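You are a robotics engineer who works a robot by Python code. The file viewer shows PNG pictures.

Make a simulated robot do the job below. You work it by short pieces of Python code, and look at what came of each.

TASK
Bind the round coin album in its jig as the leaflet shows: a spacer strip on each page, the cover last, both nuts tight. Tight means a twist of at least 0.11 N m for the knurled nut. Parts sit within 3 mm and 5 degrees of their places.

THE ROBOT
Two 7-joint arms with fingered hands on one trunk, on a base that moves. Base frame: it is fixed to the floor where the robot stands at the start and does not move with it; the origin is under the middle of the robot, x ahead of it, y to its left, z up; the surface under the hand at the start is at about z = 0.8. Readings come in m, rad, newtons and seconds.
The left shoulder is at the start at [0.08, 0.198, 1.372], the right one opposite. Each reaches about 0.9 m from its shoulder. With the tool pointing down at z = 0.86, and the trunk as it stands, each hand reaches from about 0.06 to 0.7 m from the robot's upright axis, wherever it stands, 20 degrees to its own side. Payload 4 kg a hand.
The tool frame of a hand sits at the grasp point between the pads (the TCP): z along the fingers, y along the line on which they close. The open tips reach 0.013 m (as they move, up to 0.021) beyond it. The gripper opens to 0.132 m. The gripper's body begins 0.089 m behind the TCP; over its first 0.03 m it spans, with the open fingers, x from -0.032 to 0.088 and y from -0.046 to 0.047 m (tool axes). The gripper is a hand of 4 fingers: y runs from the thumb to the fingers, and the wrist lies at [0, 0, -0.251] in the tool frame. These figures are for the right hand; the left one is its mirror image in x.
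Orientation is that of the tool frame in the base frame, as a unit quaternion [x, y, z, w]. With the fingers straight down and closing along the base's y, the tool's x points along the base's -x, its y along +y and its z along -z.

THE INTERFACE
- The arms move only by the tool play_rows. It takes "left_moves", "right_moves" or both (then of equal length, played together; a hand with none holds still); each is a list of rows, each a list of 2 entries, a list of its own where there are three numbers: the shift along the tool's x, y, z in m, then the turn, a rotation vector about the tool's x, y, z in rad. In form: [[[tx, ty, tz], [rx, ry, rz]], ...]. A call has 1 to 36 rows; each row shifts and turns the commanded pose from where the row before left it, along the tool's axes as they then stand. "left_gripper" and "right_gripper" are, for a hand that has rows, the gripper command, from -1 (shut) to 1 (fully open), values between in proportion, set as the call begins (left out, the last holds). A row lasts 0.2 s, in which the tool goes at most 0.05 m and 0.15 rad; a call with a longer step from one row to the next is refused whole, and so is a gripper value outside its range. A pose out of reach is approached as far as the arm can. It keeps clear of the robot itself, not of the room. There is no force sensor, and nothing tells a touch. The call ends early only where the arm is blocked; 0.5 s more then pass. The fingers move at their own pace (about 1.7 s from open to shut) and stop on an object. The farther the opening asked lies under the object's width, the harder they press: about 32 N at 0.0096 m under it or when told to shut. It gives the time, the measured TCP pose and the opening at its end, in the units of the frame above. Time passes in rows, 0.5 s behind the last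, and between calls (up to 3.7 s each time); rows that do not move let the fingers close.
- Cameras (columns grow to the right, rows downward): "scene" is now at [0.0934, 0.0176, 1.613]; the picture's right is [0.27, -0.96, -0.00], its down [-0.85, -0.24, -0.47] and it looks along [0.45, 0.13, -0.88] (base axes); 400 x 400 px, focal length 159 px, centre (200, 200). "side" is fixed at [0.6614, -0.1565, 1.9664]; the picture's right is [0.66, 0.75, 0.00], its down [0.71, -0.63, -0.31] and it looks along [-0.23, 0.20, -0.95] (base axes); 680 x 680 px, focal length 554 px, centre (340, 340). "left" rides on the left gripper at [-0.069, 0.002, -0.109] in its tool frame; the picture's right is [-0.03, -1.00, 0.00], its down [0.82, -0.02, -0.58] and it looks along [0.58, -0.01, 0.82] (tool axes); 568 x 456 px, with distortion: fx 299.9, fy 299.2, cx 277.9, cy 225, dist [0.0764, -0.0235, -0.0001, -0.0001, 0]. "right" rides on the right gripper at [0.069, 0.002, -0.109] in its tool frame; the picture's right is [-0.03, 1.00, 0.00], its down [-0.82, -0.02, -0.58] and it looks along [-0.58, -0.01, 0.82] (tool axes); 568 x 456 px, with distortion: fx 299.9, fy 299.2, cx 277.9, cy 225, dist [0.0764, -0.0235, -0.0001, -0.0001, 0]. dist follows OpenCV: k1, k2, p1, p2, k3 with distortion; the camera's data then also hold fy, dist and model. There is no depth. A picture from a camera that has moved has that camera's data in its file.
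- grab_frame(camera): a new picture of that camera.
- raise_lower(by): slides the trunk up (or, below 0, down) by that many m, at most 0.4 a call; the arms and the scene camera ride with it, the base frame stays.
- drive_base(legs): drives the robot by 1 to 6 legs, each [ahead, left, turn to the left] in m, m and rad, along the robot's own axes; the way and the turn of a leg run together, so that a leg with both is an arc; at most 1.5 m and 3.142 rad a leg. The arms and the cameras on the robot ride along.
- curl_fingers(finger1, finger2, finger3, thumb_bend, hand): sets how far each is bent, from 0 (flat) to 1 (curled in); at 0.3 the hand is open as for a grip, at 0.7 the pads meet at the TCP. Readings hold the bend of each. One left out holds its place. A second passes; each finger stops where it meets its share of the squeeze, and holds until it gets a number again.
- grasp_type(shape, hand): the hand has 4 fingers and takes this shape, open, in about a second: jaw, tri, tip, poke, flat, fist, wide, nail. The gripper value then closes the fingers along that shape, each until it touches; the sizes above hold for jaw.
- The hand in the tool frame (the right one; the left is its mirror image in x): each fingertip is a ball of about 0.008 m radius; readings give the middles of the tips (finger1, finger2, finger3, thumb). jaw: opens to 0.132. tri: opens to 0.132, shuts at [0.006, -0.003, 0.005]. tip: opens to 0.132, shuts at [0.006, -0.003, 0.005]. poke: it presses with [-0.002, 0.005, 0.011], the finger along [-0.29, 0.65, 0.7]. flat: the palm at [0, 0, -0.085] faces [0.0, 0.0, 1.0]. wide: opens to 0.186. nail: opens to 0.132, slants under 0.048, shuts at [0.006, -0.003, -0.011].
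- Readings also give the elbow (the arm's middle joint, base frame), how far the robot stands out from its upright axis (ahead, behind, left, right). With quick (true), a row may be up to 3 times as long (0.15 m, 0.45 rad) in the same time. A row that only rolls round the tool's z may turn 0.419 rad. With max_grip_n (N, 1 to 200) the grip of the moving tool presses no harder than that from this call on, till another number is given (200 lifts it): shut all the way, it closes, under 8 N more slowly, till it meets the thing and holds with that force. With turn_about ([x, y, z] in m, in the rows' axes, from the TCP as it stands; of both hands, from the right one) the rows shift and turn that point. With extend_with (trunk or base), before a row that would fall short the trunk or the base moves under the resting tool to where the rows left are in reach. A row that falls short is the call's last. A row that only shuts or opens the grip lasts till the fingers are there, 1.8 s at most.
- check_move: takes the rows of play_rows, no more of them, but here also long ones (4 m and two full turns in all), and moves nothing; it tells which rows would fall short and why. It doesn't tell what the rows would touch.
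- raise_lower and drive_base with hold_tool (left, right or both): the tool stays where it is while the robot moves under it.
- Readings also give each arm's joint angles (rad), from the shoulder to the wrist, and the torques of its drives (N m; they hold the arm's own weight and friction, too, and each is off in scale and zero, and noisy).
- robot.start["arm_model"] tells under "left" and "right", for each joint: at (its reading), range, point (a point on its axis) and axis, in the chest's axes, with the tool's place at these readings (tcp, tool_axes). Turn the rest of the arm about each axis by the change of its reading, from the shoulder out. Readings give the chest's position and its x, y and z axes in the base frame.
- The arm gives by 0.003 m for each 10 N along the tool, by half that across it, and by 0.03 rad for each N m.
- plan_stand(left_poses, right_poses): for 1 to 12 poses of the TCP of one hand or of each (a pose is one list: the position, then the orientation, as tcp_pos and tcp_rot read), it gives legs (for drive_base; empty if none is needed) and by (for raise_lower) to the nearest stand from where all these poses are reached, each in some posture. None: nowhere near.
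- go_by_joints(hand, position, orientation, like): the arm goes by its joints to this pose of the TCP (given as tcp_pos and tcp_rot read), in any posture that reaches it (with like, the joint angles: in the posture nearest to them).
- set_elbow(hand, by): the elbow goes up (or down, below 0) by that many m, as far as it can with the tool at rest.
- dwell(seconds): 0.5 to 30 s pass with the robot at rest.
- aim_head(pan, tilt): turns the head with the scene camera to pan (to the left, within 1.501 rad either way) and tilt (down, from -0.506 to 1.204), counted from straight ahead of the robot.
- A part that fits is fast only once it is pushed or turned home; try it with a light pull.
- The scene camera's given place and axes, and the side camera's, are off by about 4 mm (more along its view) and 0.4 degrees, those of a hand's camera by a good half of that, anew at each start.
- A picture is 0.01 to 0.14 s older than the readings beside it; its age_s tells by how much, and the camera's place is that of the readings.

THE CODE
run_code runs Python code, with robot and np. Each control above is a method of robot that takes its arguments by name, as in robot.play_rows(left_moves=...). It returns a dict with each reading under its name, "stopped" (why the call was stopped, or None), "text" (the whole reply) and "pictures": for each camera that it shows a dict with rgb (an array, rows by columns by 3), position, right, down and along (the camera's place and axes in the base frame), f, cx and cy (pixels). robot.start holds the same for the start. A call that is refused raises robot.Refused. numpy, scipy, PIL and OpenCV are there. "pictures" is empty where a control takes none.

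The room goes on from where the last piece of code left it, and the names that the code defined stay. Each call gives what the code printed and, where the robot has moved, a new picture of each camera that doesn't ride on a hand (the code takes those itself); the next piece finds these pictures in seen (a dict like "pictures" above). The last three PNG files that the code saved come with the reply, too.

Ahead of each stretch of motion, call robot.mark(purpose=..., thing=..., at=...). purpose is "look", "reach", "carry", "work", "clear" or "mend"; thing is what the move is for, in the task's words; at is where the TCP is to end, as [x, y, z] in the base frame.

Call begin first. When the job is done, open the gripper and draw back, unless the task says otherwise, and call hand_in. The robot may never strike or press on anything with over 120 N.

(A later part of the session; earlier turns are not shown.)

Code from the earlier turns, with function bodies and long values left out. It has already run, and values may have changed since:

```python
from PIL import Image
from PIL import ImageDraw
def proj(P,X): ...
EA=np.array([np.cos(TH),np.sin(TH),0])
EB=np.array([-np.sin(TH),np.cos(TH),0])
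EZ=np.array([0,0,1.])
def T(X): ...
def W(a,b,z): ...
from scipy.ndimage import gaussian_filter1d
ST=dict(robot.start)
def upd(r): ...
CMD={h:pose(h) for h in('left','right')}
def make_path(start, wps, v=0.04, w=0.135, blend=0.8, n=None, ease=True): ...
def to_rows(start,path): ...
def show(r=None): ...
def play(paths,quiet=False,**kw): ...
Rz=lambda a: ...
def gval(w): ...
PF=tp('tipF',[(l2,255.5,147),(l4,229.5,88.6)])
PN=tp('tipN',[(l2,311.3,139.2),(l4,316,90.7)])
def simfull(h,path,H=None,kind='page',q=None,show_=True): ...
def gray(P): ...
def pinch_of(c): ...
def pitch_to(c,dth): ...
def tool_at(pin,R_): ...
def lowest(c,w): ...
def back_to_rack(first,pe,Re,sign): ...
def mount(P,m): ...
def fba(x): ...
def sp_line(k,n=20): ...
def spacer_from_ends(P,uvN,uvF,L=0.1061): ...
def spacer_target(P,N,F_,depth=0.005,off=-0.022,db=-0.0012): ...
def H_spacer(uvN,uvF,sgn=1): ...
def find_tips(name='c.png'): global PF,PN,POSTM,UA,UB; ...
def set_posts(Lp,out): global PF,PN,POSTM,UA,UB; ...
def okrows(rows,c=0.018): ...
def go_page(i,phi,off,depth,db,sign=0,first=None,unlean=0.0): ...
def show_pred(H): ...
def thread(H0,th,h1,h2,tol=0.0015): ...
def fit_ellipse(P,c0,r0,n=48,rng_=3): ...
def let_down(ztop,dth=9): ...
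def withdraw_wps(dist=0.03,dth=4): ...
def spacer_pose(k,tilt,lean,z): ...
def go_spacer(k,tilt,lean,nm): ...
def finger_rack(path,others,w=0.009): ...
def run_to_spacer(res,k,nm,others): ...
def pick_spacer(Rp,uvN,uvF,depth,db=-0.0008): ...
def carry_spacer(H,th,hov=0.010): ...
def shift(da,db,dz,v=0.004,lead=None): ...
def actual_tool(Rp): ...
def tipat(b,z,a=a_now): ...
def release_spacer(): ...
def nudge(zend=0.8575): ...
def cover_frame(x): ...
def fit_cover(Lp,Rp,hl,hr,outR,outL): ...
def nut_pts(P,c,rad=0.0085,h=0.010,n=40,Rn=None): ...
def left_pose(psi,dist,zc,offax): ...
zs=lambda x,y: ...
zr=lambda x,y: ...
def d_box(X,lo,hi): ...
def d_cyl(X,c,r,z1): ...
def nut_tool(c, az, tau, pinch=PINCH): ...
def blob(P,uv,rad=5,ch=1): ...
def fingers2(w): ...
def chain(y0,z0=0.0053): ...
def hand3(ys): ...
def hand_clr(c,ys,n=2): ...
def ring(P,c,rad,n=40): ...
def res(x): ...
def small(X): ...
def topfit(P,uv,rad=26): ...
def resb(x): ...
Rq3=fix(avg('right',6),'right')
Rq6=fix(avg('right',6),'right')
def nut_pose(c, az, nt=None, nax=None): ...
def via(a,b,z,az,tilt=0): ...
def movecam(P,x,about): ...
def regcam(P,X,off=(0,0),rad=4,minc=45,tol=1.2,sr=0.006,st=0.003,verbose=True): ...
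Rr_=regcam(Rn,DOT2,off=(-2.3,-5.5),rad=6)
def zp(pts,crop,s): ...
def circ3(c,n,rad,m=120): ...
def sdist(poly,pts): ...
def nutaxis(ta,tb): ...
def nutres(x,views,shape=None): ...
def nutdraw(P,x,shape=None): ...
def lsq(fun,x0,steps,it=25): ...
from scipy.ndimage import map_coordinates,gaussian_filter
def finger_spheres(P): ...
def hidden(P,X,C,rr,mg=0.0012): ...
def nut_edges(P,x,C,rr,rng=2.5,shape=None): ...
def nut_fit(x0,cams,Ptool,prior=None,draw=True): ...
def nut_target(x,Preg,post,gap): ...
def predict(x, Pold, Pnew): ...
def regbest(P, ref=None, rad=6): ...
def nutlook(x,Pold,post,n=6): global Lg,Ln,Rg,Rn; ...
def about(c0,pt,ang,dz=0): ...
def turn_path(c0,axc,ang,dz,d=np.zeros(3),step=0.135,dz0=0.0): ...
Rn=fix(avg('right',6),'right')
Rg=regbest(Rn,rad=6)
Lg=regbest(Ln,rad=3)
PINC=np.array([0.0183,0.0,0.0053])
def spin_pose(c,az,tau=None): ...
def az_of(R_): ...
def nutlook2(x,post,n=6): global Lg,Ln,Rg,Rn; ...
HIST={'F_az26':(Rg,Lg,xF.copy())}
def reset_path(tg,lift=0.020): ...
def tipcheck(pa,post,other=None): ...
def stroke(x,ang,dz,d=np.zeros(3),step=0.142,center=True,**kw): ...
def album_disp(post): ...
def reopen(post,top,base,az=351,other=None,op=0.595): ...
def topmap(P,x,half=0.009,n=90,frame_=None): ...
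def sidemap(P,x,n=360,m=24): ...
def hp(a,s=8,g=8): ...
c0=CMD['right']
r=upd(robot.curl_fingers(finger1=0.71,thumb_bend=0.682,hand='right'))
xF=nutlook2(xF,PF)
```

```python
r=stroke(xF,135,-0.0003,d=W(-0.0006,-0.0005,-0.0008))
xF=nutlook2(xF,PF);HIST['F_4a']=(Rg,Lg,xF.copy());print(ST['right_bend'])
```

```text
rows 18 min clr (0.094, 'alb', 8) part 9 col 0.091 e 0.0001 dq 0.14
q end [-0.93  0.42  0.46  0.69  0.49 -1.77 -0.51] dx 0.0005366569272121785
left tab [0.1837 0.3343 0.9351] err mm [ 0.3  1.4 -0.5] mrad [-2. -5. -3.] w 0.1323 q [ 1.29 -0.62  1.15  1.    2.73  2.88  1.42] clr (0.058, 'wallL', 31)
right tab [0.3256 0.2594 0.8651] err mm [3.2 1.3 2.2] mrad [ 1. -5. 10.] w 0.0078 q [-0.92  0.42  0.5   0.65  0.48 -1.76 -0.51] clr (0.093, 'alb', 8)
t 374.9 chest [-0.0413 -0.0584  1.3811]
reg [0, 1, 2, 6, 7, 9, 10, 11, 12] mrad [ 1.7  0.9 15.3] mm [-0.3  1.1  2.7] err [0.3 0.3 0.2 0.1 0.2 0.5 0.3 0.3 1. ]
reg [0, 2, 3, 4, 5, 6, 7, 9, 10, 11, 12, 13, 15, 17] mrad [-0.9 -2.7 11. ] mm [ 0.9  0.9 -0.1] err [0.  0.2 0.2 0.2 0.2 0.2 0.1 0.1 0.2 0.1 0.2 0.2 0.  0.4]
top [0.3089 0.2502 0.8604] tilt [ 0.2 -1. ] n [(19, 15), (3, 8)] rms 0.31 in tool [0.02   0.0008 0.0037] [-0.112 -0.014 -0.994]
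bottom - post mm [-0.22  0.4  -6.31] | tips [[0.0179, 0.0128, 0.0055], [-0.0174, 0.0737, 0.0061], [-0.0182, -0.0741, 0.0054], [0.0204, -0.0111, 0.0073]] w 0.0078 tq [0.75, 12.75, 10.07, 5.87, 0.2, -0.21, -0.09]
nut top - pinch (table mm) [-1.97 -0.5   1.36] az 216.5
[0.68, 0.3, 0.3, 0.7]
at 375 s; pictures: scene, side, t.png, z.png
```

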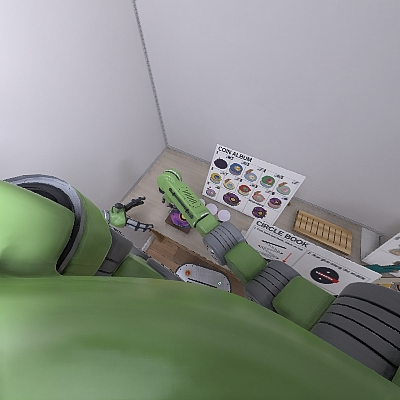

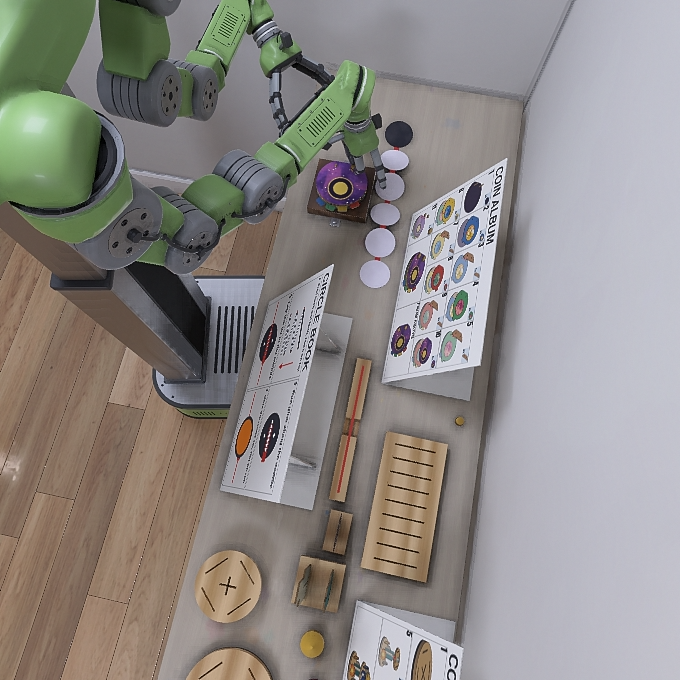

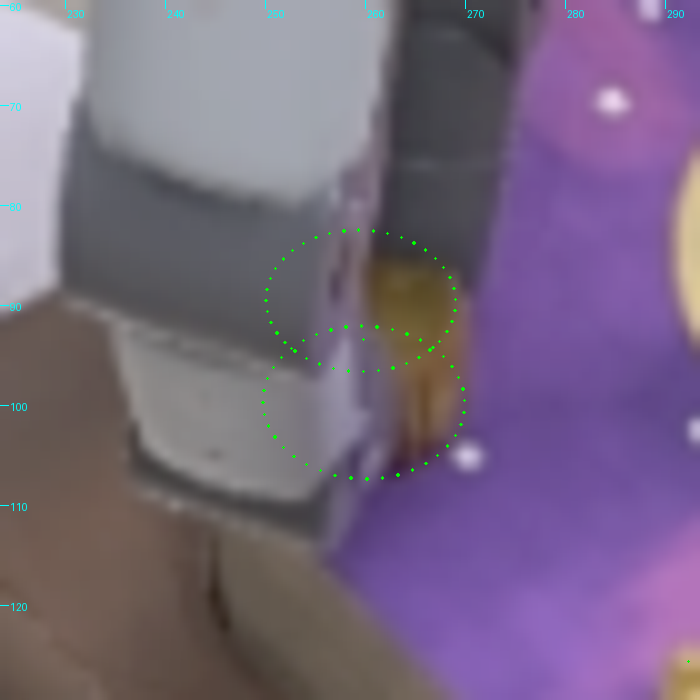

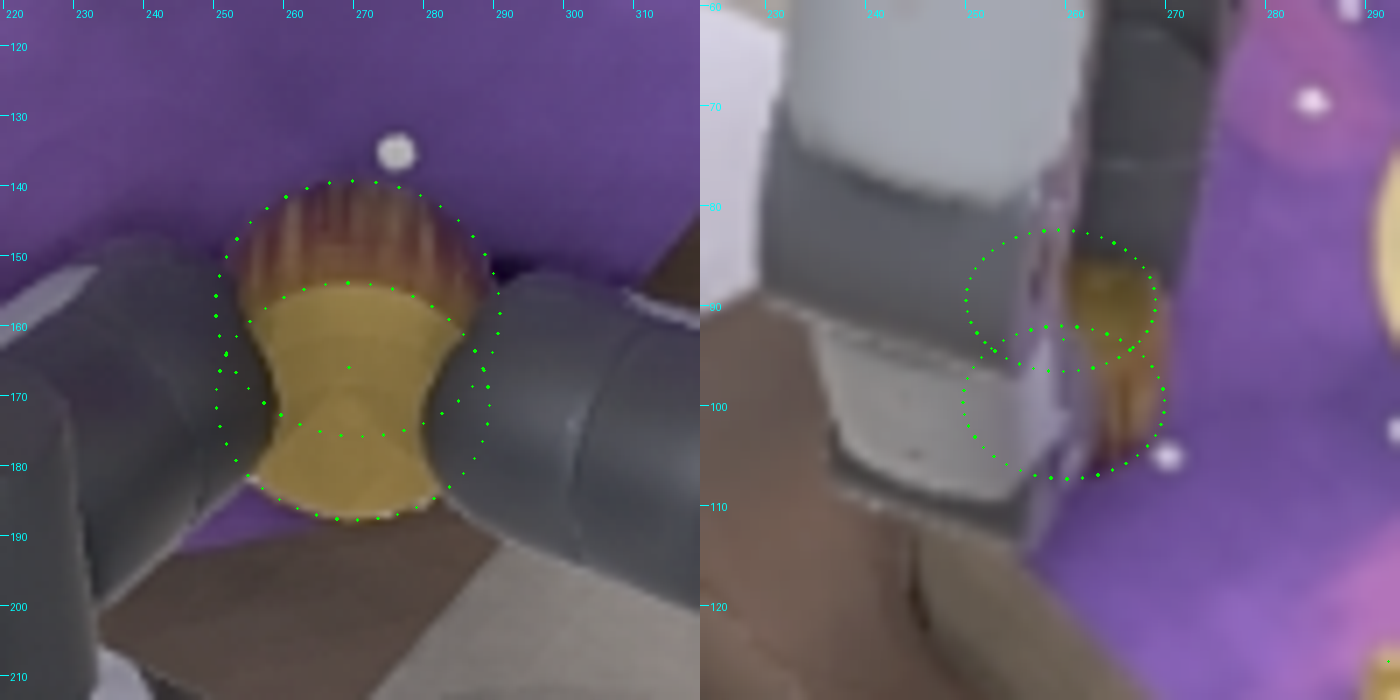

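```python
def knurl(P,x,lim=45):
    # brightness along the near side of the nut, against the angle in the hand's frame
    az=np.radians(az_of(P['toolR']));a_=np.arange(-lim,lim+.01,0.5);an=az+np.radians(a_);zz=np.linspace(0.003,0.009,10)
    X=x[:3]+0.00885*(np.cos(an)[None,:,None]*EA+np.sin(an)[None,:,None]*EB)-zz[:,None,None]*EZ;uv=proj(P,X)
    v=np.log(map_coordinates(P['rgb'][...,:2].astype(float).sum(2),[uv[...,1],uv[...,0]],order=3)+5).mean(0)
    return a_,v-gaussian_filter1d(v,16)
def plotk(keys,name='k.png'):
    im=Image.new('RGB',(1100,170*len(keys)),'white');d=ImageDraw.Draw(im)
    for i,k in enumerate(keys):
        P,_,x=HIST[k];a_,v=knurl(P,x);d.line([(550+12*a,85+170*i-700*w) for a,w in zip(a_,v)],fill='black',width=2);d.text((5,170*i+5),k+' az %.1f'%az_of(P['toolR']),fill='red')
        for t in range(-45,46,15): d.line([(550+12*t,170*i),(550+12*t,170*i+170)],fill=(200,200,255))
    im.save(name)
r=stroke(xF,7,0,center=False,step=0.1)
xF=nutlook2(xF,PF,n=10);HIST['F_4b']=(Rg,Lg,xF.copy());print(ST['right_bend'])
plotk(['F_4a','F_4b','F_mid3'])
```

```text
rows 3 min clr (0.095, 'alb', 8) part 9 col 0.09 e 0.0001 dq 0.06
q end [-0.93  0.41  0.5   0.64  0.48 -1.76 -0.39] dx 0.0
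left tab [0.1833 0.3342 0.9353] err mm [-0.2  1.3 -0.3] mrad [ 2. -5. -1.] w 0.1323 q [ 1.29 -0.62  1.15  1.    2.73  2.88  1.42] clr (0.058, 'wallL', 31)
right tab [0.3263 0.2572 0.8646] err mm [2.6 1.1 1.7] mrad [ 2. -7.  4.] w 0.0093 q [-0.93  0.41  0.51  0.64  0.48 -1.76 -0.39] clr (0.098, 'alb', 8)
t 376.3 chest [-0.0438 -0.0578  1.3805]
reg [0, 1, 2, 7, 9, 12] mrad [ 1.6 -1.2 25.5] mm [-0.2  2.2  2.3] err [0.3 0.1 0.1 0.1 0.8 0.1]
reg [0, 2, 3, 4, 5, 6, 7, 9, 10, 11, 12, 13, 14, 15, 17] mrad [-0.7 -2.6 26.3] mm [ 0.   1.7 -0. ] err [0.2 0.1 0.1 0.3 0.1 0.1 0.  0.2 0.1 0.2 0.3 0.1 0.2 0.2 0.3]
top [0.3089 0.2504 0.8602] tilt [-0.6  0.2] n [(21, 17), (8, 7)] rms 0.29 in tool [ 0.0183 -0.0006  0.0043] [-0.115  0.007 -0.993]
bottom - post mm [ 0.    0.31 -6.52] | tips [[0.0179, 0.0128, 0.0055], [-0.0174, 0.0737, 0.0061], [-0.0182, -0.0741, 0.0054], [0.0155, -0.0123, 0.0074]] w 0.0093 tq [1.11, 12.65, 9.62, 5.23, -0.17, -0.16, -0.03]
nut top - pinch (table mm) [ 0.22 -0.6   1.03] az 210.3
[0.68, 0.3, 0.3, 0.69]
at 376 s; pictures: scene, side, t.png, z.png, k.png
```

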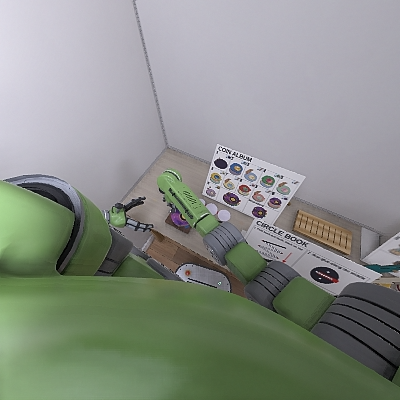

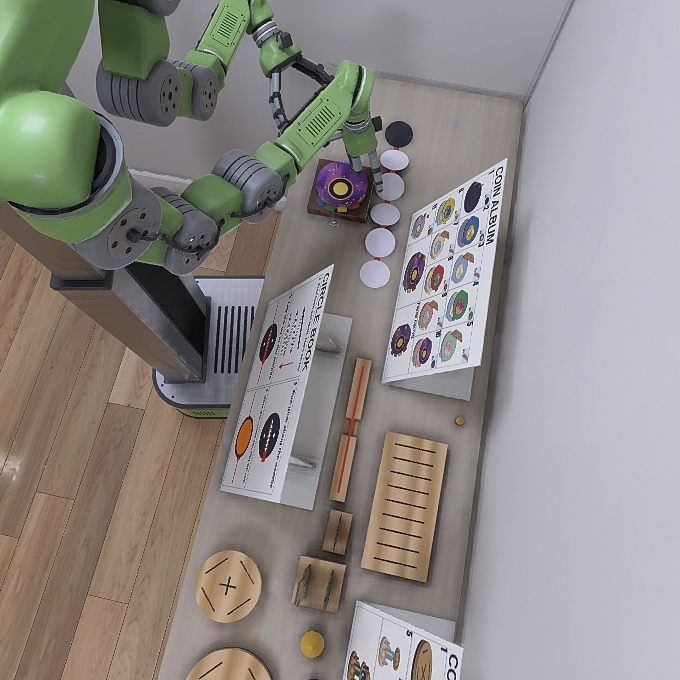

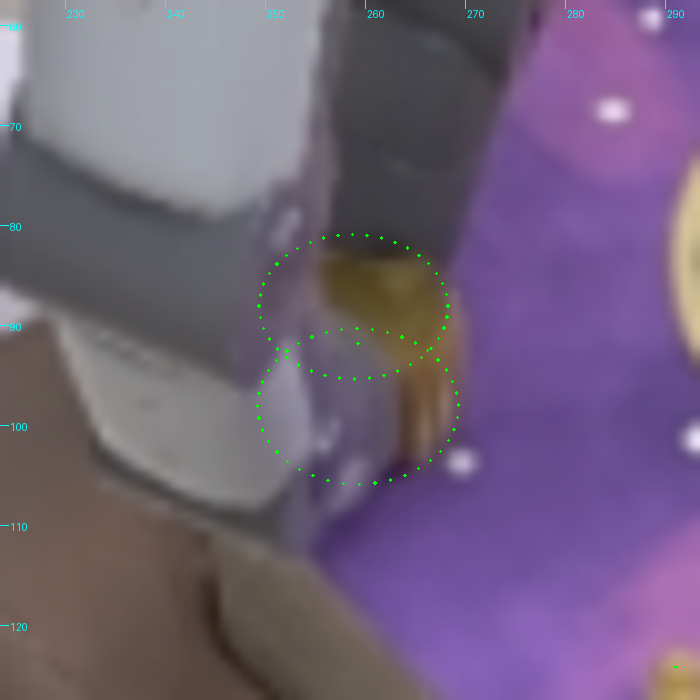

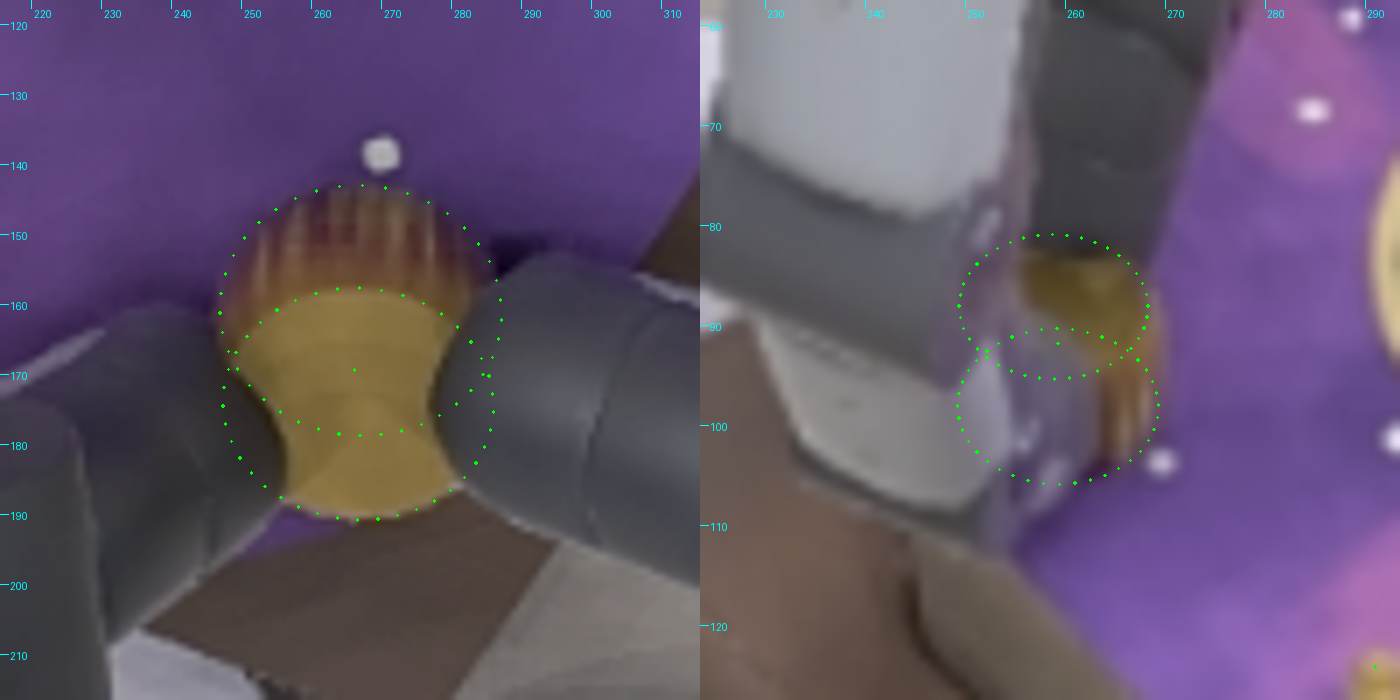

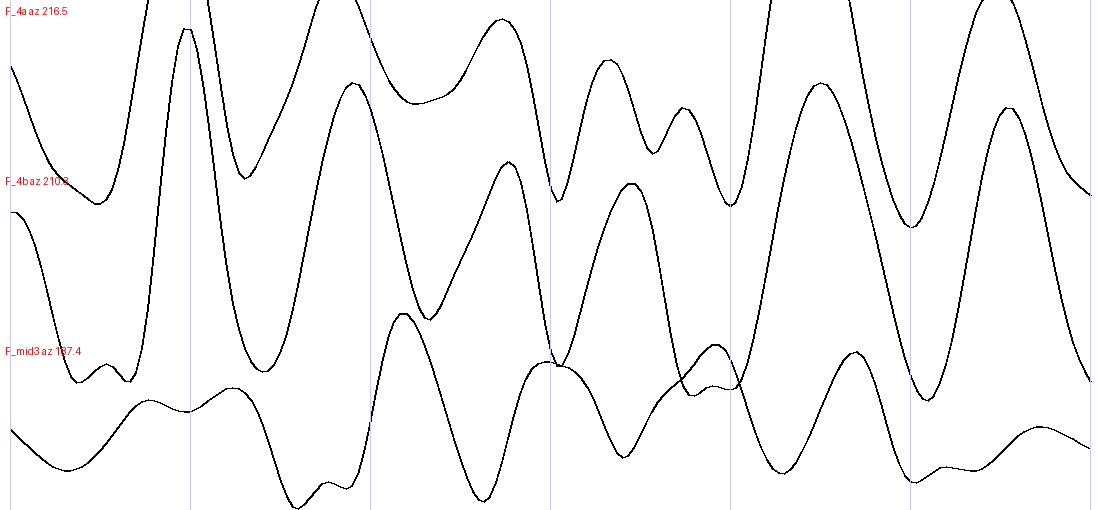

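```python
ims=[]
for P,(u,v) in((Rq3,(271,166)),(Rq6,(288,163)),(Rr_,(293,160)),(HIST['F_4a'][0],(270,163)),(HIST['F_4b'][0],(267,166)),(HIST['F_start4b'][0],(271,167))):
    a=P['rgb'][v-30:v+30,u-28:u+28].astype(float);g=a[...,:2].sum(2)/2
    h=np.clip(128+7*(g-gaussian_filter(g,2.0)),0,255)
    ims.append(np.array(Image.fromarray(h.astype(np.uint8)).resize((56*8,60*8),Image.NEAREST)))
Image.fromarray(np.vstack([np.hstack(ims[:3]),np.hstack(ims[3:])])).save('z.png')
```

```text
at 376 s; pictures: z.png
```

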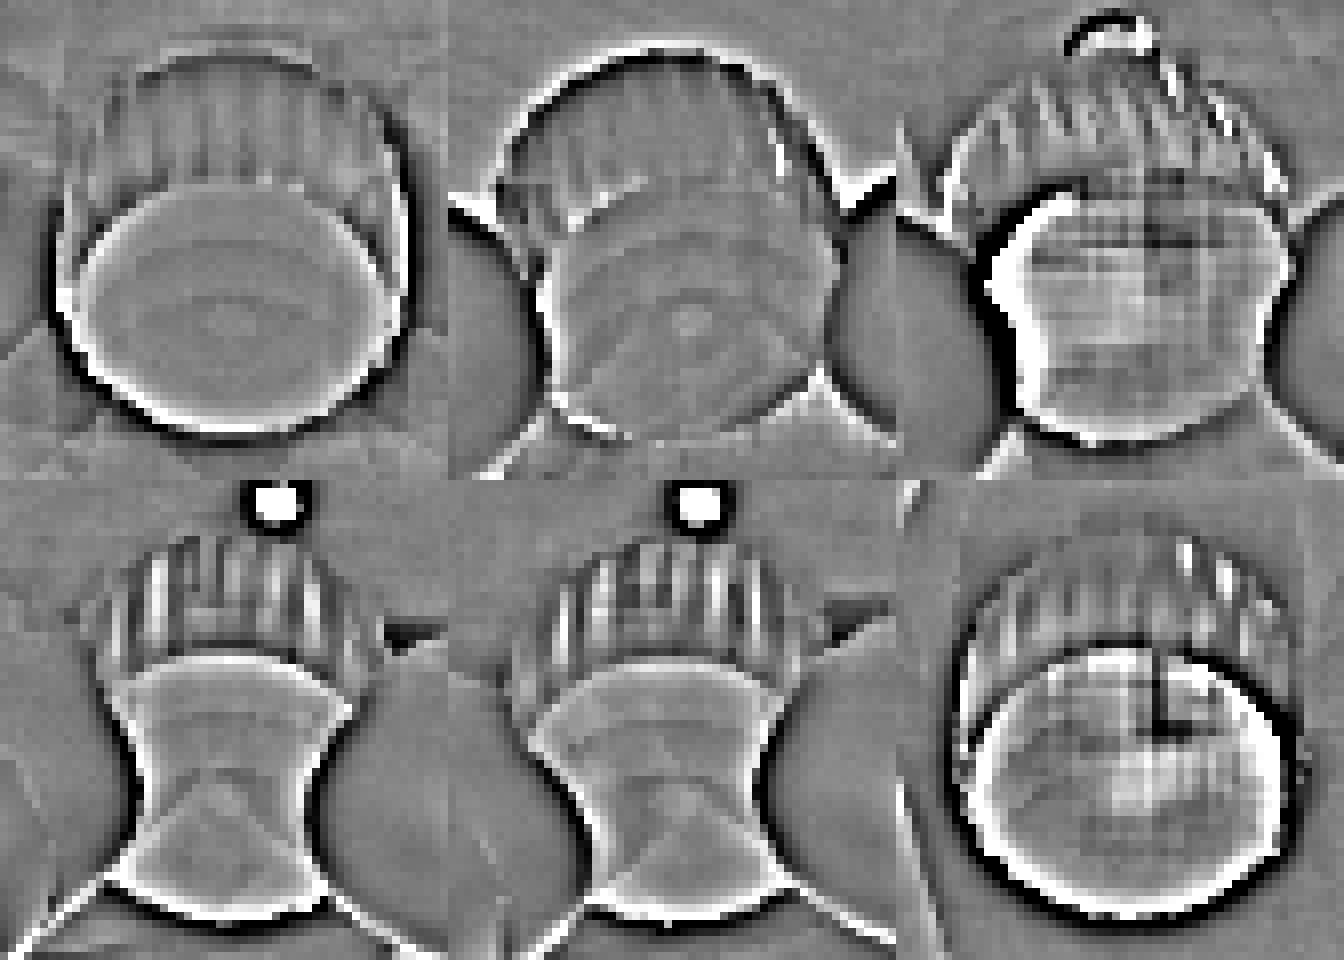

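```python
ims=[HIST[k][0]['rgb'][130:330,60:480] for k in('F_grip4b','F_4a','F_4b')]
A=(255*(np.vstack(ims)/255.)**0.6).astype(np.uint8)
Image.fromarray(A).resize((420*2,600*2),Image.LANCZOS).save('z.png')
print({k:v for k,v in robot.start.items() if 'hand' in k.lower() or 'finger' in k.lower()})
```

```text
{'left_fingertips': [[-0.0174, 0.0739, 0.0046], [0.0176, 0.0737, 0.005], [0.0174, -0.074, 0.0051], [-0.018, -0.0731, 0.0049]], 'right_fingertips': [[0.0181, 0.0741, 0.0052], [-0.0173, 0.0743, 0.0055], [-0.0184, -0.074, 0.005], [0.0178, -0.0749, 0.0044]]}
at 376 s; pictures: z.png
```

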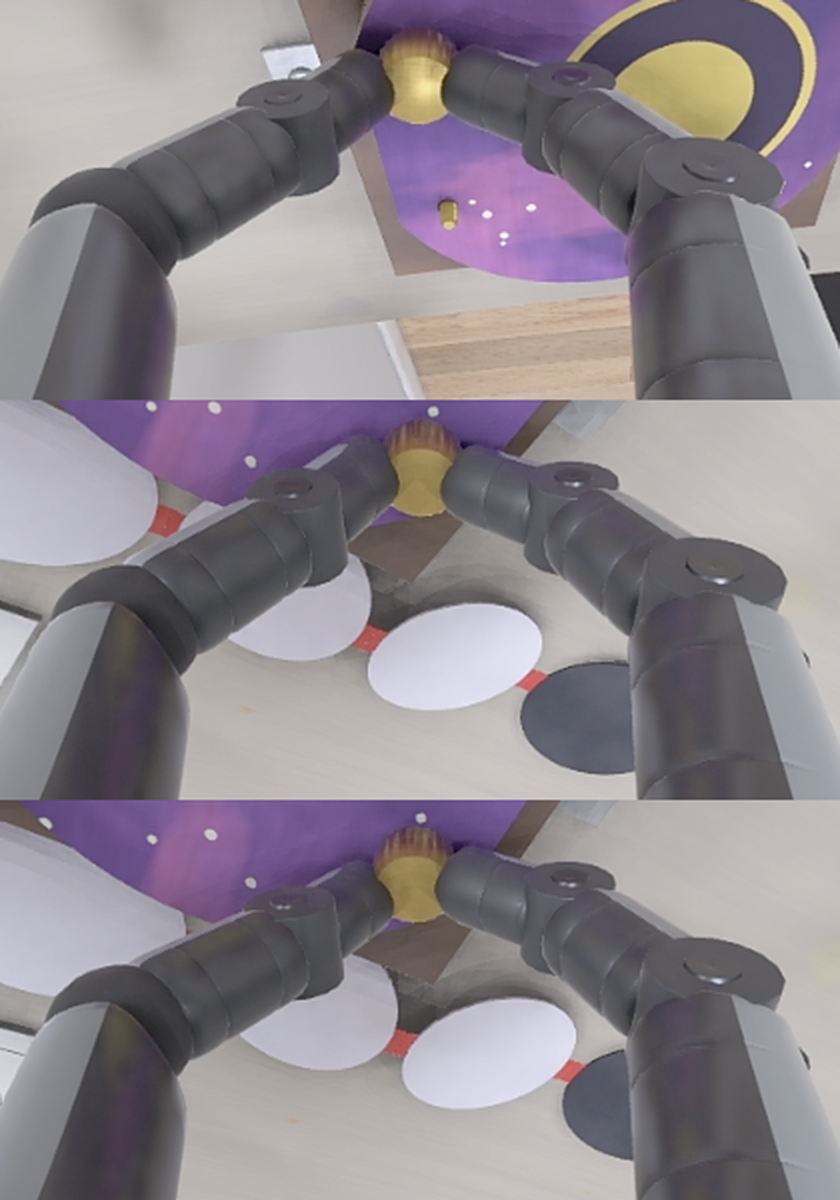

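```python
r=stroke(xF,185,-0.0001,d=W(0.0003,0.0,0.0002),center=False)
xF=nutlook2(xF,PF,n=8);HIST['F_4c']=(Rg,Lg,xF.copy());print(ST['right_bend'])
```

```text
rows 24 min clr (0.093, 'alb', 12) part 9 col 0.091 e 0.0001 dq 0.15
q end [-0.9   0.52  0.72  0.12  0.61 -1.73  2.78] dx 0.0
left tab [0.1839 0.3346 0.9351] err mm [ 0.5  1.6 -0.5] mrad [-1. -4. -2.] w 0.1323 q [ 1.29 -0.62  1.15  1.    2.73  2.88  1.42] clr (0.057, 'wallL', 31)
right tab [0.2965 0.2415 0.8644] err mm [3.6 2.3 1.4] mrad [ 7. 15.  7.] w 0.0079 q [-0.9   0.52  0.77  0.04  0.58 -1.68  2.76] clr (0.109, 'table', 4)
t 381.6 chest [-0.0422 -0.0567  1.3814]
reg [2, 3, 4, 5, 6, 16, 17] mrad [ 0.3 -4.  30.9] mm [-1.1  1.1  0.3] err [0.1 0.3 1.  0.1 0.2 0.1 0.2]
reg [0, 2, 3, 4, 5, 6, 7, 9, 10, 12, 15, 17] mrad [ 0.6 -3.6 29.9] mm [ 1.   1.  -0.4] err [0.2 0.1 0.2 0.1 0.2 0.1 0.1 0.1 0.2 0.2 0.1 0.3]
top [0.3088 0.2494 0.8594] tilt [0. 0.] n [(20, 12), (0, 4)] rms 0.23 in tool [0.0156 0.0007 0.0048] [-0.095 -0.003 -0.995]
bottom - post mm [-0.27 -0.6  -7.26] | tips [[0.0179, 0.0128, 0.0055], [-0.0178, 0.0728, 0.0062], [-0.0182, -0.0741, 0.0054], [0.0192, -0.0113, 0.0068]] w 0.0079 tq [0.73, 11.74, 8.55, 3.55, 0.27, -0.59, -0.05]
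nut top - pinch (table mm) [-2.13 -1.76  0.76] az 25.4
[0.68, 0.3, 0.3, 0.7]
at 382 s; pictures: scene, side, t.png, z.png
```

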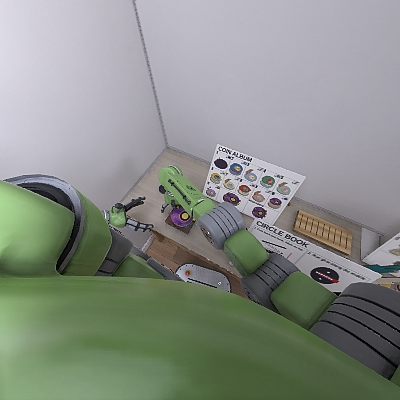

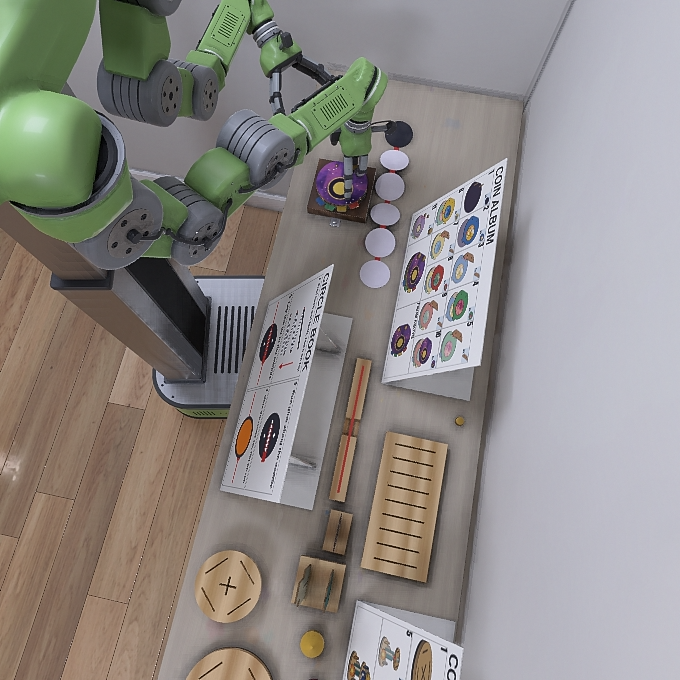

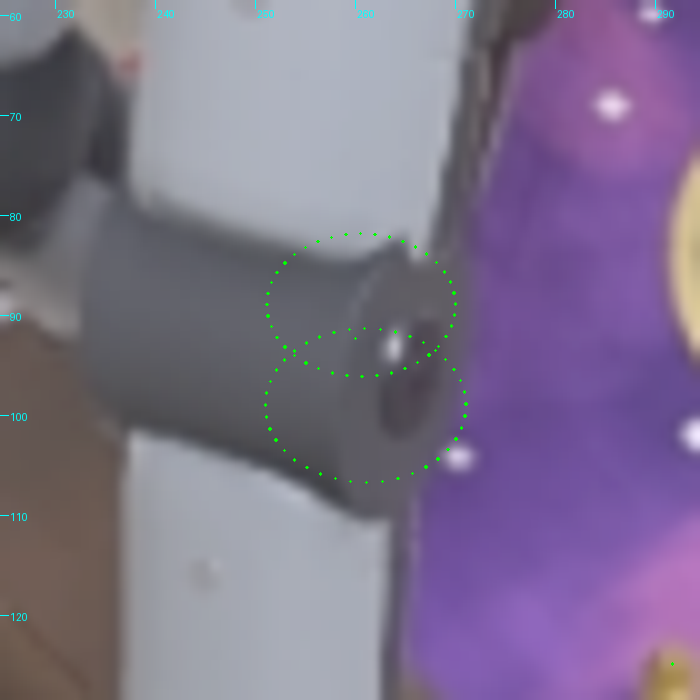

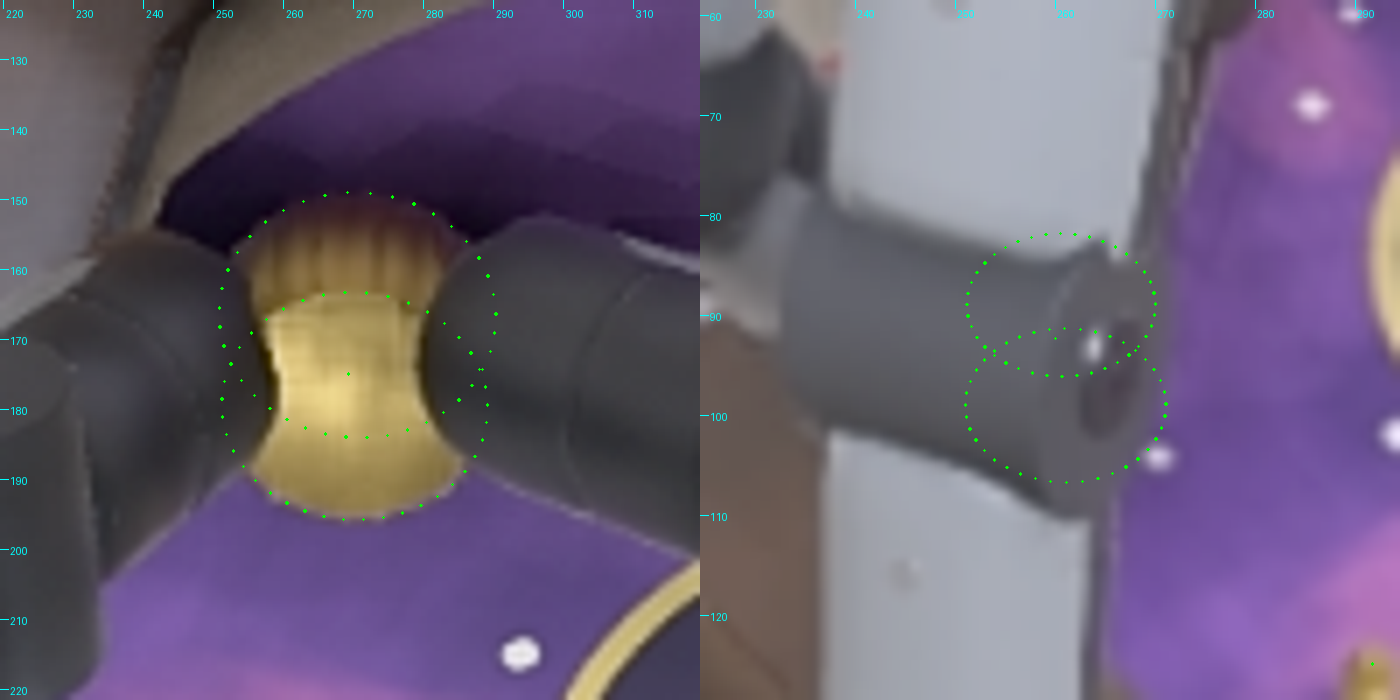

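```python
robot.mark(purpose='reach',thing='knurled nut',at=[float(v) for v in PF])
r=upd(robot.curl_fingers(finger1=0.58,thumb_bend=0.58,hand='right'));print(ST['right_bend'],ST['right_grip_width'],ST['right_joint torques'])
D=album_disp(PF);print(T(D))
PINC1=PINC.copy();PINC=np.array([-0.018,0,0.0053]);TAU=np.radians(-6.5)
tg=spin_pose(np.r_[PF[:2],0.8597]+D+W(-0.0010,-0.0012,-0.0030),351)
c0=CMD['right']
# up and over to the new lean, so that the roll can follow about the tool's own axis
up=spin_pose(np.r_[PF[:2],0.8597+0.024],az_of(c0[1]))
p1=make_path(c0,[(c0[0]+EZ*0.022,c0[1],0.01),up],v=0.02,w=0.12,blend=0.5)
ang=np.radians((351-az_of(up[1]))%360);n=int(np.ceil(ang/0.405))+1;w=np.ones(n);w[0]=w[-1]=0.5;s=np.cumsum(w)/w.sum()
p2=[(up[0],up[1]@Rz(-ang*t)) for t in s]
p3=make_path(p2[-1],[(tg[0]+EZ*0.012,tg[1],0.012),(tg[0],tg[1],0.006)],w=0.08,blend=0.45)
tipcheck(p1+p2,PF,PN)
rows=simfull('right',p1+p2+p3,None,show_=4)
print(robot.check_move(right_moves=to_rows(CMD['right'],p1+p2+p3))['text'][:200])
```

```text
[0.58, 0.3, 0.3, 0.57] 0.0429 [0.94, 15.54, 11.78, 6.25, 0.21, -0.1, -0.01]
reg [0, 2, 3, 4, 5, 6, 9, 10, 12, 13, 14, 15, 16, 17] mrad [ 1.3 -3.6 31.5] mm [ 1.   0.9 -0.3] err [0.2 0.1 0.1 0.2 0.1 0.1 0.2 0.1 0.1 0.2 0.1 0.3 0.1 0.1]
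[ 0.0004 -0.0016  0.    ]
clear of nut, other, cover (mm) [10.1 10.1  1.6]
0 [0.293 0.239 0.866] (0.109, 'table', 4) part 9 0 col 0.101 e 0.000 dq 0.03 [-0.9   0.52  0.76  0.05  0.59 -1.71  2.76]
4 [0.32  0.254 0.89 ] (0.117, 'alb', 20) part 9 0 col 0.087 e 0.000 dq 0.09 [-0.92  0.37  0.92  0.15  0.45 -1.66  2.79]
8 [0.325 0.257 0.891] (0.103, 'alb', 12) part 9 0 col 0.085 e 0.000 dq 0.37 [-0.93  0.35  0.87  0.27  0.44 -1.69  1.86]
12 [0.325 0.257 0.891] (0.134, 'table', 4) part 9 0 col 0.085 e 0.000 dq 0.37 [-0.93  0.35  0.77  0.43  0.47 -1.76  0.37]
16 [0.325 0.257 0.891] (0.104, 'alb', 16) part 9 0 col 0.087 e 0.000 dq 0.37 [-0.93  0.37  0.65  0.58  0.5  -1.83 -1.13]
20 [0.325 0.257 0.891] (0.134, 'circ', 24) part 9 0 col 0.089 e 0.000 dq 0.37 [-0.93  0.4   0.53  0.71  0.53 -1.89 -2.63]
24 [0.325 0.245 0.875] (0.119, 'table', 4) part 9 0 col 0.092 e 0.000 dq 0.02 [-0.93  0.43  0.48  0.68  0.5  -1.89 -2.81]
27 [0.325 0.245 0.864] (0.107, 'table', 4) part 9 0 col 0.093 e 0.000 dq 0.01 [-0.93  0.45  0.44  0.66  0.48 -1.85 -2.83]
rows 28 min clr (0.103, 'alb', 8) part 9 col 0.085 e 0.0002 dq 0.37
every row is in reach
right fingertips at the last pose, as now bent (base frame): [[0.146, 0.376, 0.861], [0.134, 0.321, 0.855], [0.066, 0.451, 0.856], [0.118, 0.429, 0.86]]
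at 384 s; pictures: scene, side
```

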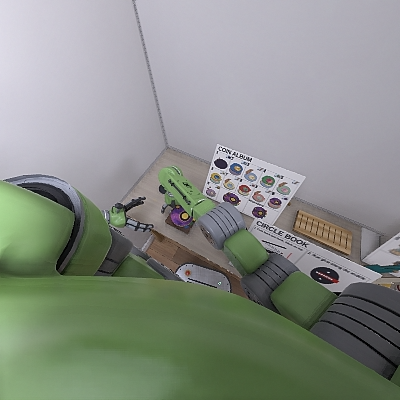

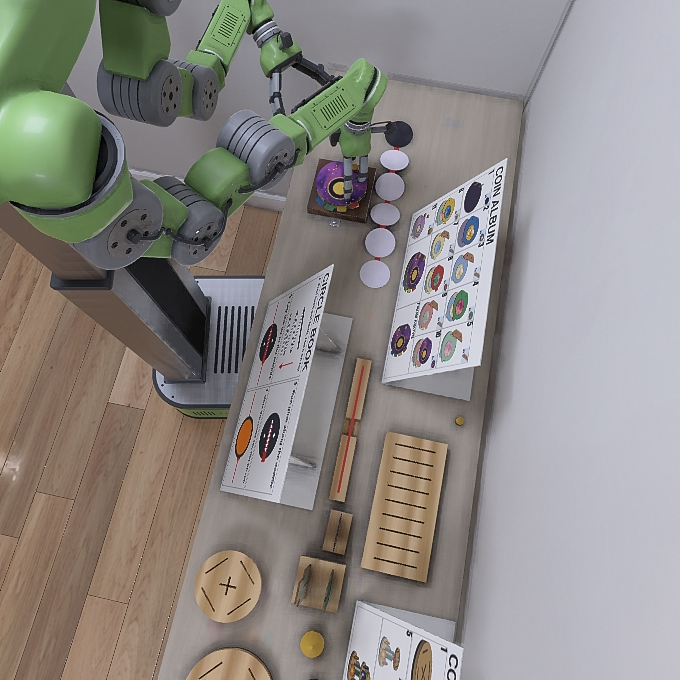

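```python
robot.mark(purpose='reach',thing='knurled nut',at=[float(v) for v in tg[0]])
r=play({'right':p1},quiet=True)
r=play({'right':p2},quiet=True,right_gripper=gval(0.069));print(ST['right_bend'],ST['right_fingertips'])
r=upd(robot.curl_fingers(finger1=0.3,thumb_bend=0.3,finger2=0.6,finger3=0.6,hand='right'));print(ST['right_bend'],ST['right_fingertips'])
if ST['right_bend'][0]>0.37 or ST['right_bend'][1]<0.58:
    r=upd(robot.curl_fingers(finger1=0.3,thumb_bend=0.3,finger2=0.6,finger3=0.6,hand='right'));print(ST['right_bend'],ST['right_fingertips'])
tipcheck(p3,PF,PN)
p3=make_path(CMD['right'],[(tg[0]+EZ*0.012,tg[1],0.012),(tg[0]+EZ*0.002,tg[1],0.006)],w=0.08,blend=0.45)
r=play({'right':p3})
xF=nutlook2(np.r_[PF[:2],0.8597,0,0],PF);HIST['F_start5']=(Rg,Lg,xF.copy())
Image.fromarray(Rn['rgb']).resize((1136,912),Image.LANCZOS).save('r.png')
```

```text
[0.49, 0.49, 0.49, 0.49] [[0.018, 0.0422, 0.0044], [-0.0176, 0.0409, 0.0047], [-0.0177, -0.0426, 0.0056], [0.0178, -0.0424, 0.0053]]
[0.42, 0.6, 0.6, 0.49] [[0.0188, 0.054, 0.0063], [-0.0187, 0.0249, 0.005], [-0.0179, -0.0257, 0.0049], [0.0186, -0.0552, 0.0083]]
[0.36, 0.6, 0.6, 0.35] [[0.0187, 0.0646, 0.0072], [-0.0183, 0.0241, 0.0051], [-0.0179, -0.0257, 0.0049], [0.0172, -0.0664, 0.0073]]
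clear of nut, other, cover (mm) [ 6.3 28.1  1.3]
left tab [0.1839 0.3345 0.935 ] err mm [ 0.4  1.6 -0.6] mrad [-1. -4. -2.] w 0.1323 q [ 1.29 -0.62  1.15  1.    2.73  2.88  1.42] clr (0.057, 'wallL', 31)
right tab [0.3285 0.2467 0.8663] err mm [3.1 2.2 0.3] mrad [ 5.  7. -1.] w 0.1382 q [-0.94  0.43  0.54  0.57  0.45 -1.81 -2.84] clr (0.11, 'table', 4)
t 393.5 chest [-0.0423 -0.0567  1.3814]
reg [0, 1, 2, 3, 4, 5, 6, 9, 10, 12] mrad [-3.3 -2.6 30.4] mm [-1.7  1.3  0.7] err [0.1 0.1 0.8 0.2 1.1 0.3 0.1 0.7 1.  0.5]
reg [1, 2, 3, 4, 5, 6, 7, 10, 11, 12, 14, 15, 16, 17] mrad [ 1.7 -4.2 32. ] mm [ 1.4  0.8 -0.6] err [0.1 0.2 0.2 0.1 0.1 0.1 0.2 0.1 0.2 0.2 0.1 0.1 0.1 0. ]
top [0.3094 0.2498 0.8601] tilt [-0.3 -0.4] n [(40, 12), (41, 20)] rms 0.26 in tool [-0.0174  0.0006  0.0041] [ 0.116  0.007 -0.993]
bottom - post mm [ 0.41 -0.16 -6.64] | tips [[0.0185, 0.0738, 0.0048], [-0.0183, 0.0241, 0.0051], [-0.0179, -0.0257, 0.0049], [0.0181, -0.0786, 0.0049]] w 0.1382 tq [0.98, 15.17, 12.21, 6.88, -0.17, -0.07, -0.03]
nut top - pinch (table mm) [ 0.35 -0.66  1.26] az 352.8
at 394 s; pictures: scene, side, t.png, z.png, r.png
```

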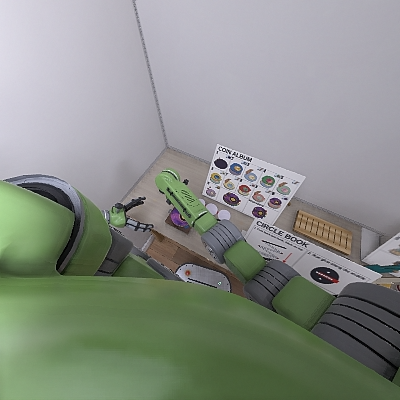

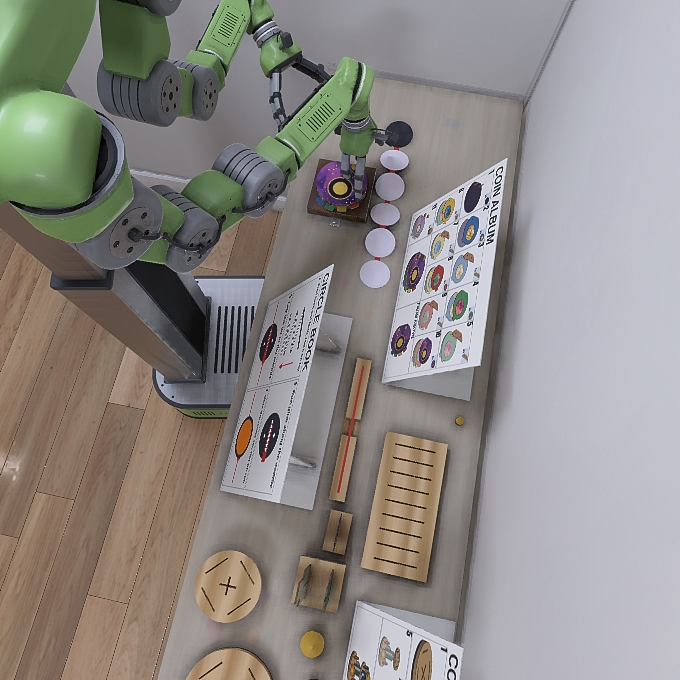

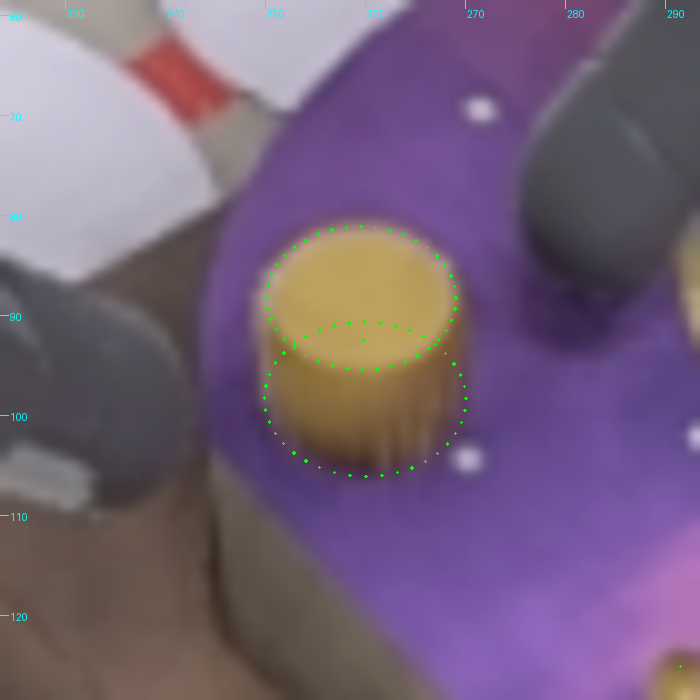

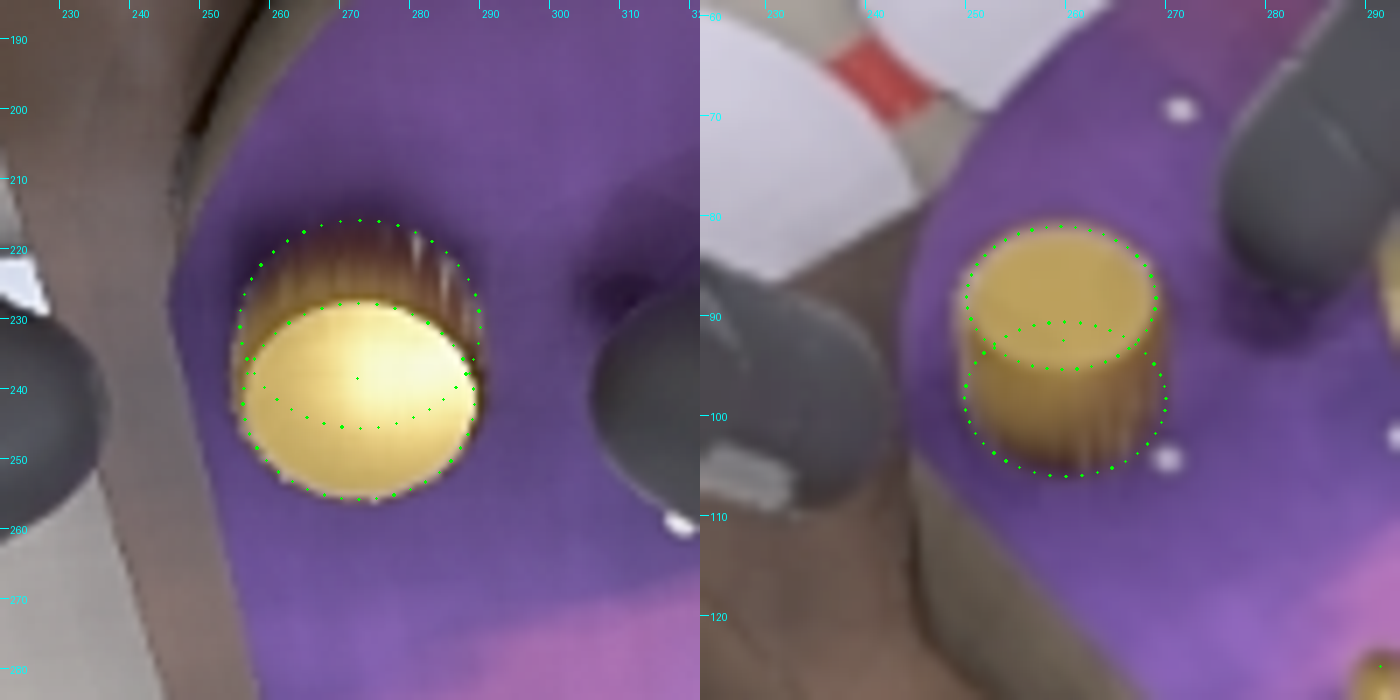

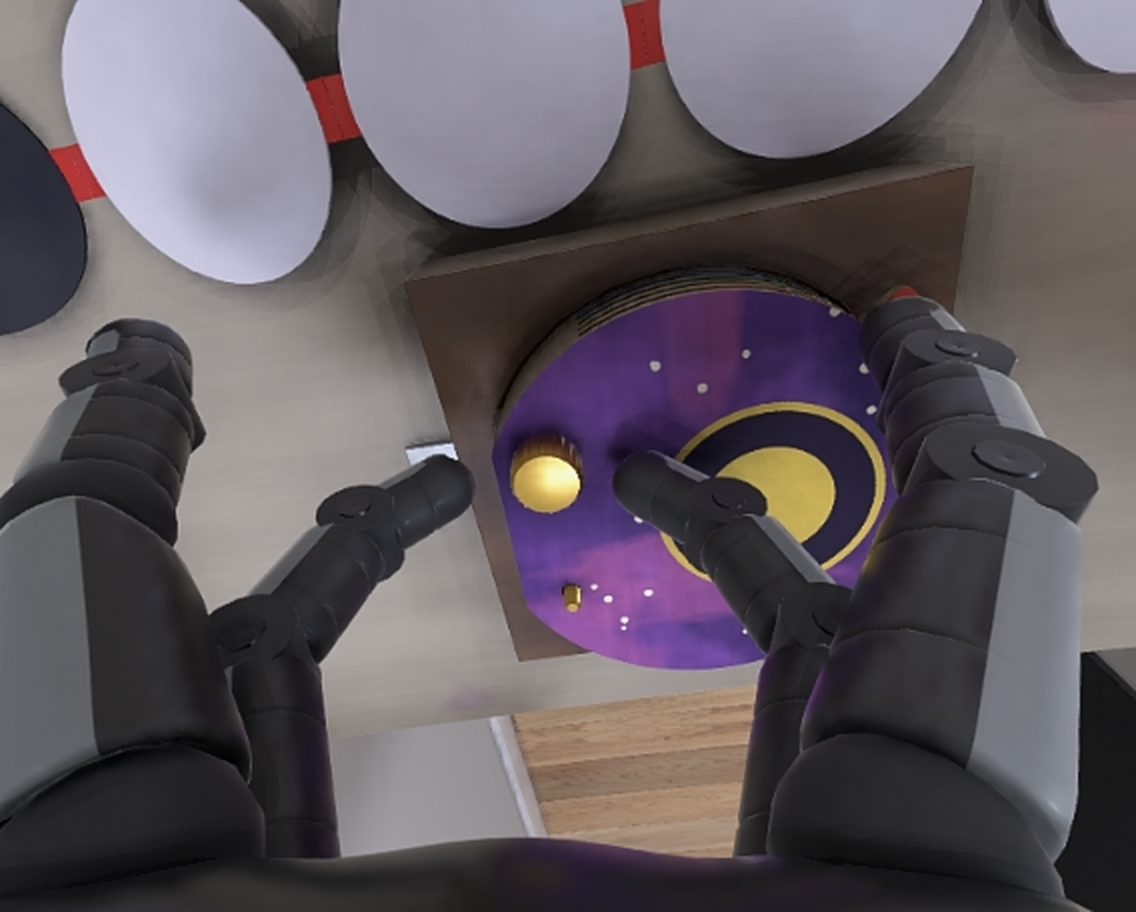

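```python
c0=CMD['right']
r=play({'right':[(c0[0]+W(0.0002,-0.0002,-0.0016),c0[1])]},quiet=True)
robot.mark(purpose='work',thing='knurled nut',at=[float(x) for x in CMD['right'][0]])
r=upd(robot.curl_fingers(finger2=0.70,finger3=0.70,hand='right'));show(r)
print(ST['right_bend'])
xF=nutlook2(xF,PF);HIST['F_grip5']=(Rg,Lg,xF.copy())
```

```text
left tab [0.1839 0.3342 0.935 ] err mm [ 0.5  1.3 -0.6] mrad [-1. -4. -2.] w 0.1323 q [ 1.29 -0.62  1.15  1.    2.73  2.88  1.42] clr (0.057, 'wallL', 31)
right tab [0.3293 0.2456 0.8656] err mm [3.7 1.3 1.2] mrad [5. 5. 1.] w 0.1383 q [-0.93  0.44  0.53  0.57  0.45 -1.81 -2.84] clr (0.11, 'table', 4)
t 395.9 chest [-0.0423 -0.0573  1.3815]
[0.3, 0.67, 0.68, 0.3]
reg [0, 1, 3, 4, 5, 6, 9, 10, 12, 14] mrad [-4.1 -0.7 21.8] mm [-1.   0.2  1.7] err [0.2 0.3 0.1 0.5 0.2 0.1 0.6 0.2 0.5 0.1]
reg [2, 3, 4, 5, 6, 7, 10, 11, 12, 13, 14, 15, 16, 17] mrad [ 0.6 -2.6 21.9] mm [ 1.4  0.2 -0.6] err [0.2 0.2 0.3 0.2 0.  0.1 0.2 0.2 0.2 0.2 0.2 0.2 0.  0.1]
top [0.3093 0.2499 0.8599] tilt [-0.2 -0. ] n [(19, 14), (20, 15)] rms 0.24 in tool [-0.0188 -0.0004  0.0034] [ 0.115 -0.002 -0.993]
bottom - post mm [ 0.27 -0.07 -6.79] | tips [[0.0185, 0.0738, 0.0048], [-0.0184, 0.0112, 0.0061], [-0.0176, -0.0127, 0.0063], [0.0182, -0.0788, 0.0036]] w 0.1383 tq [0.1, 12.18, 8.79, 4.88, 0.43, 0.03, -0.06]
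nut top - pinch (table mm) [-0.93  0.52  1.77] az 352.2
at 396 s; pictures: scene, side, t.png, z.png
```

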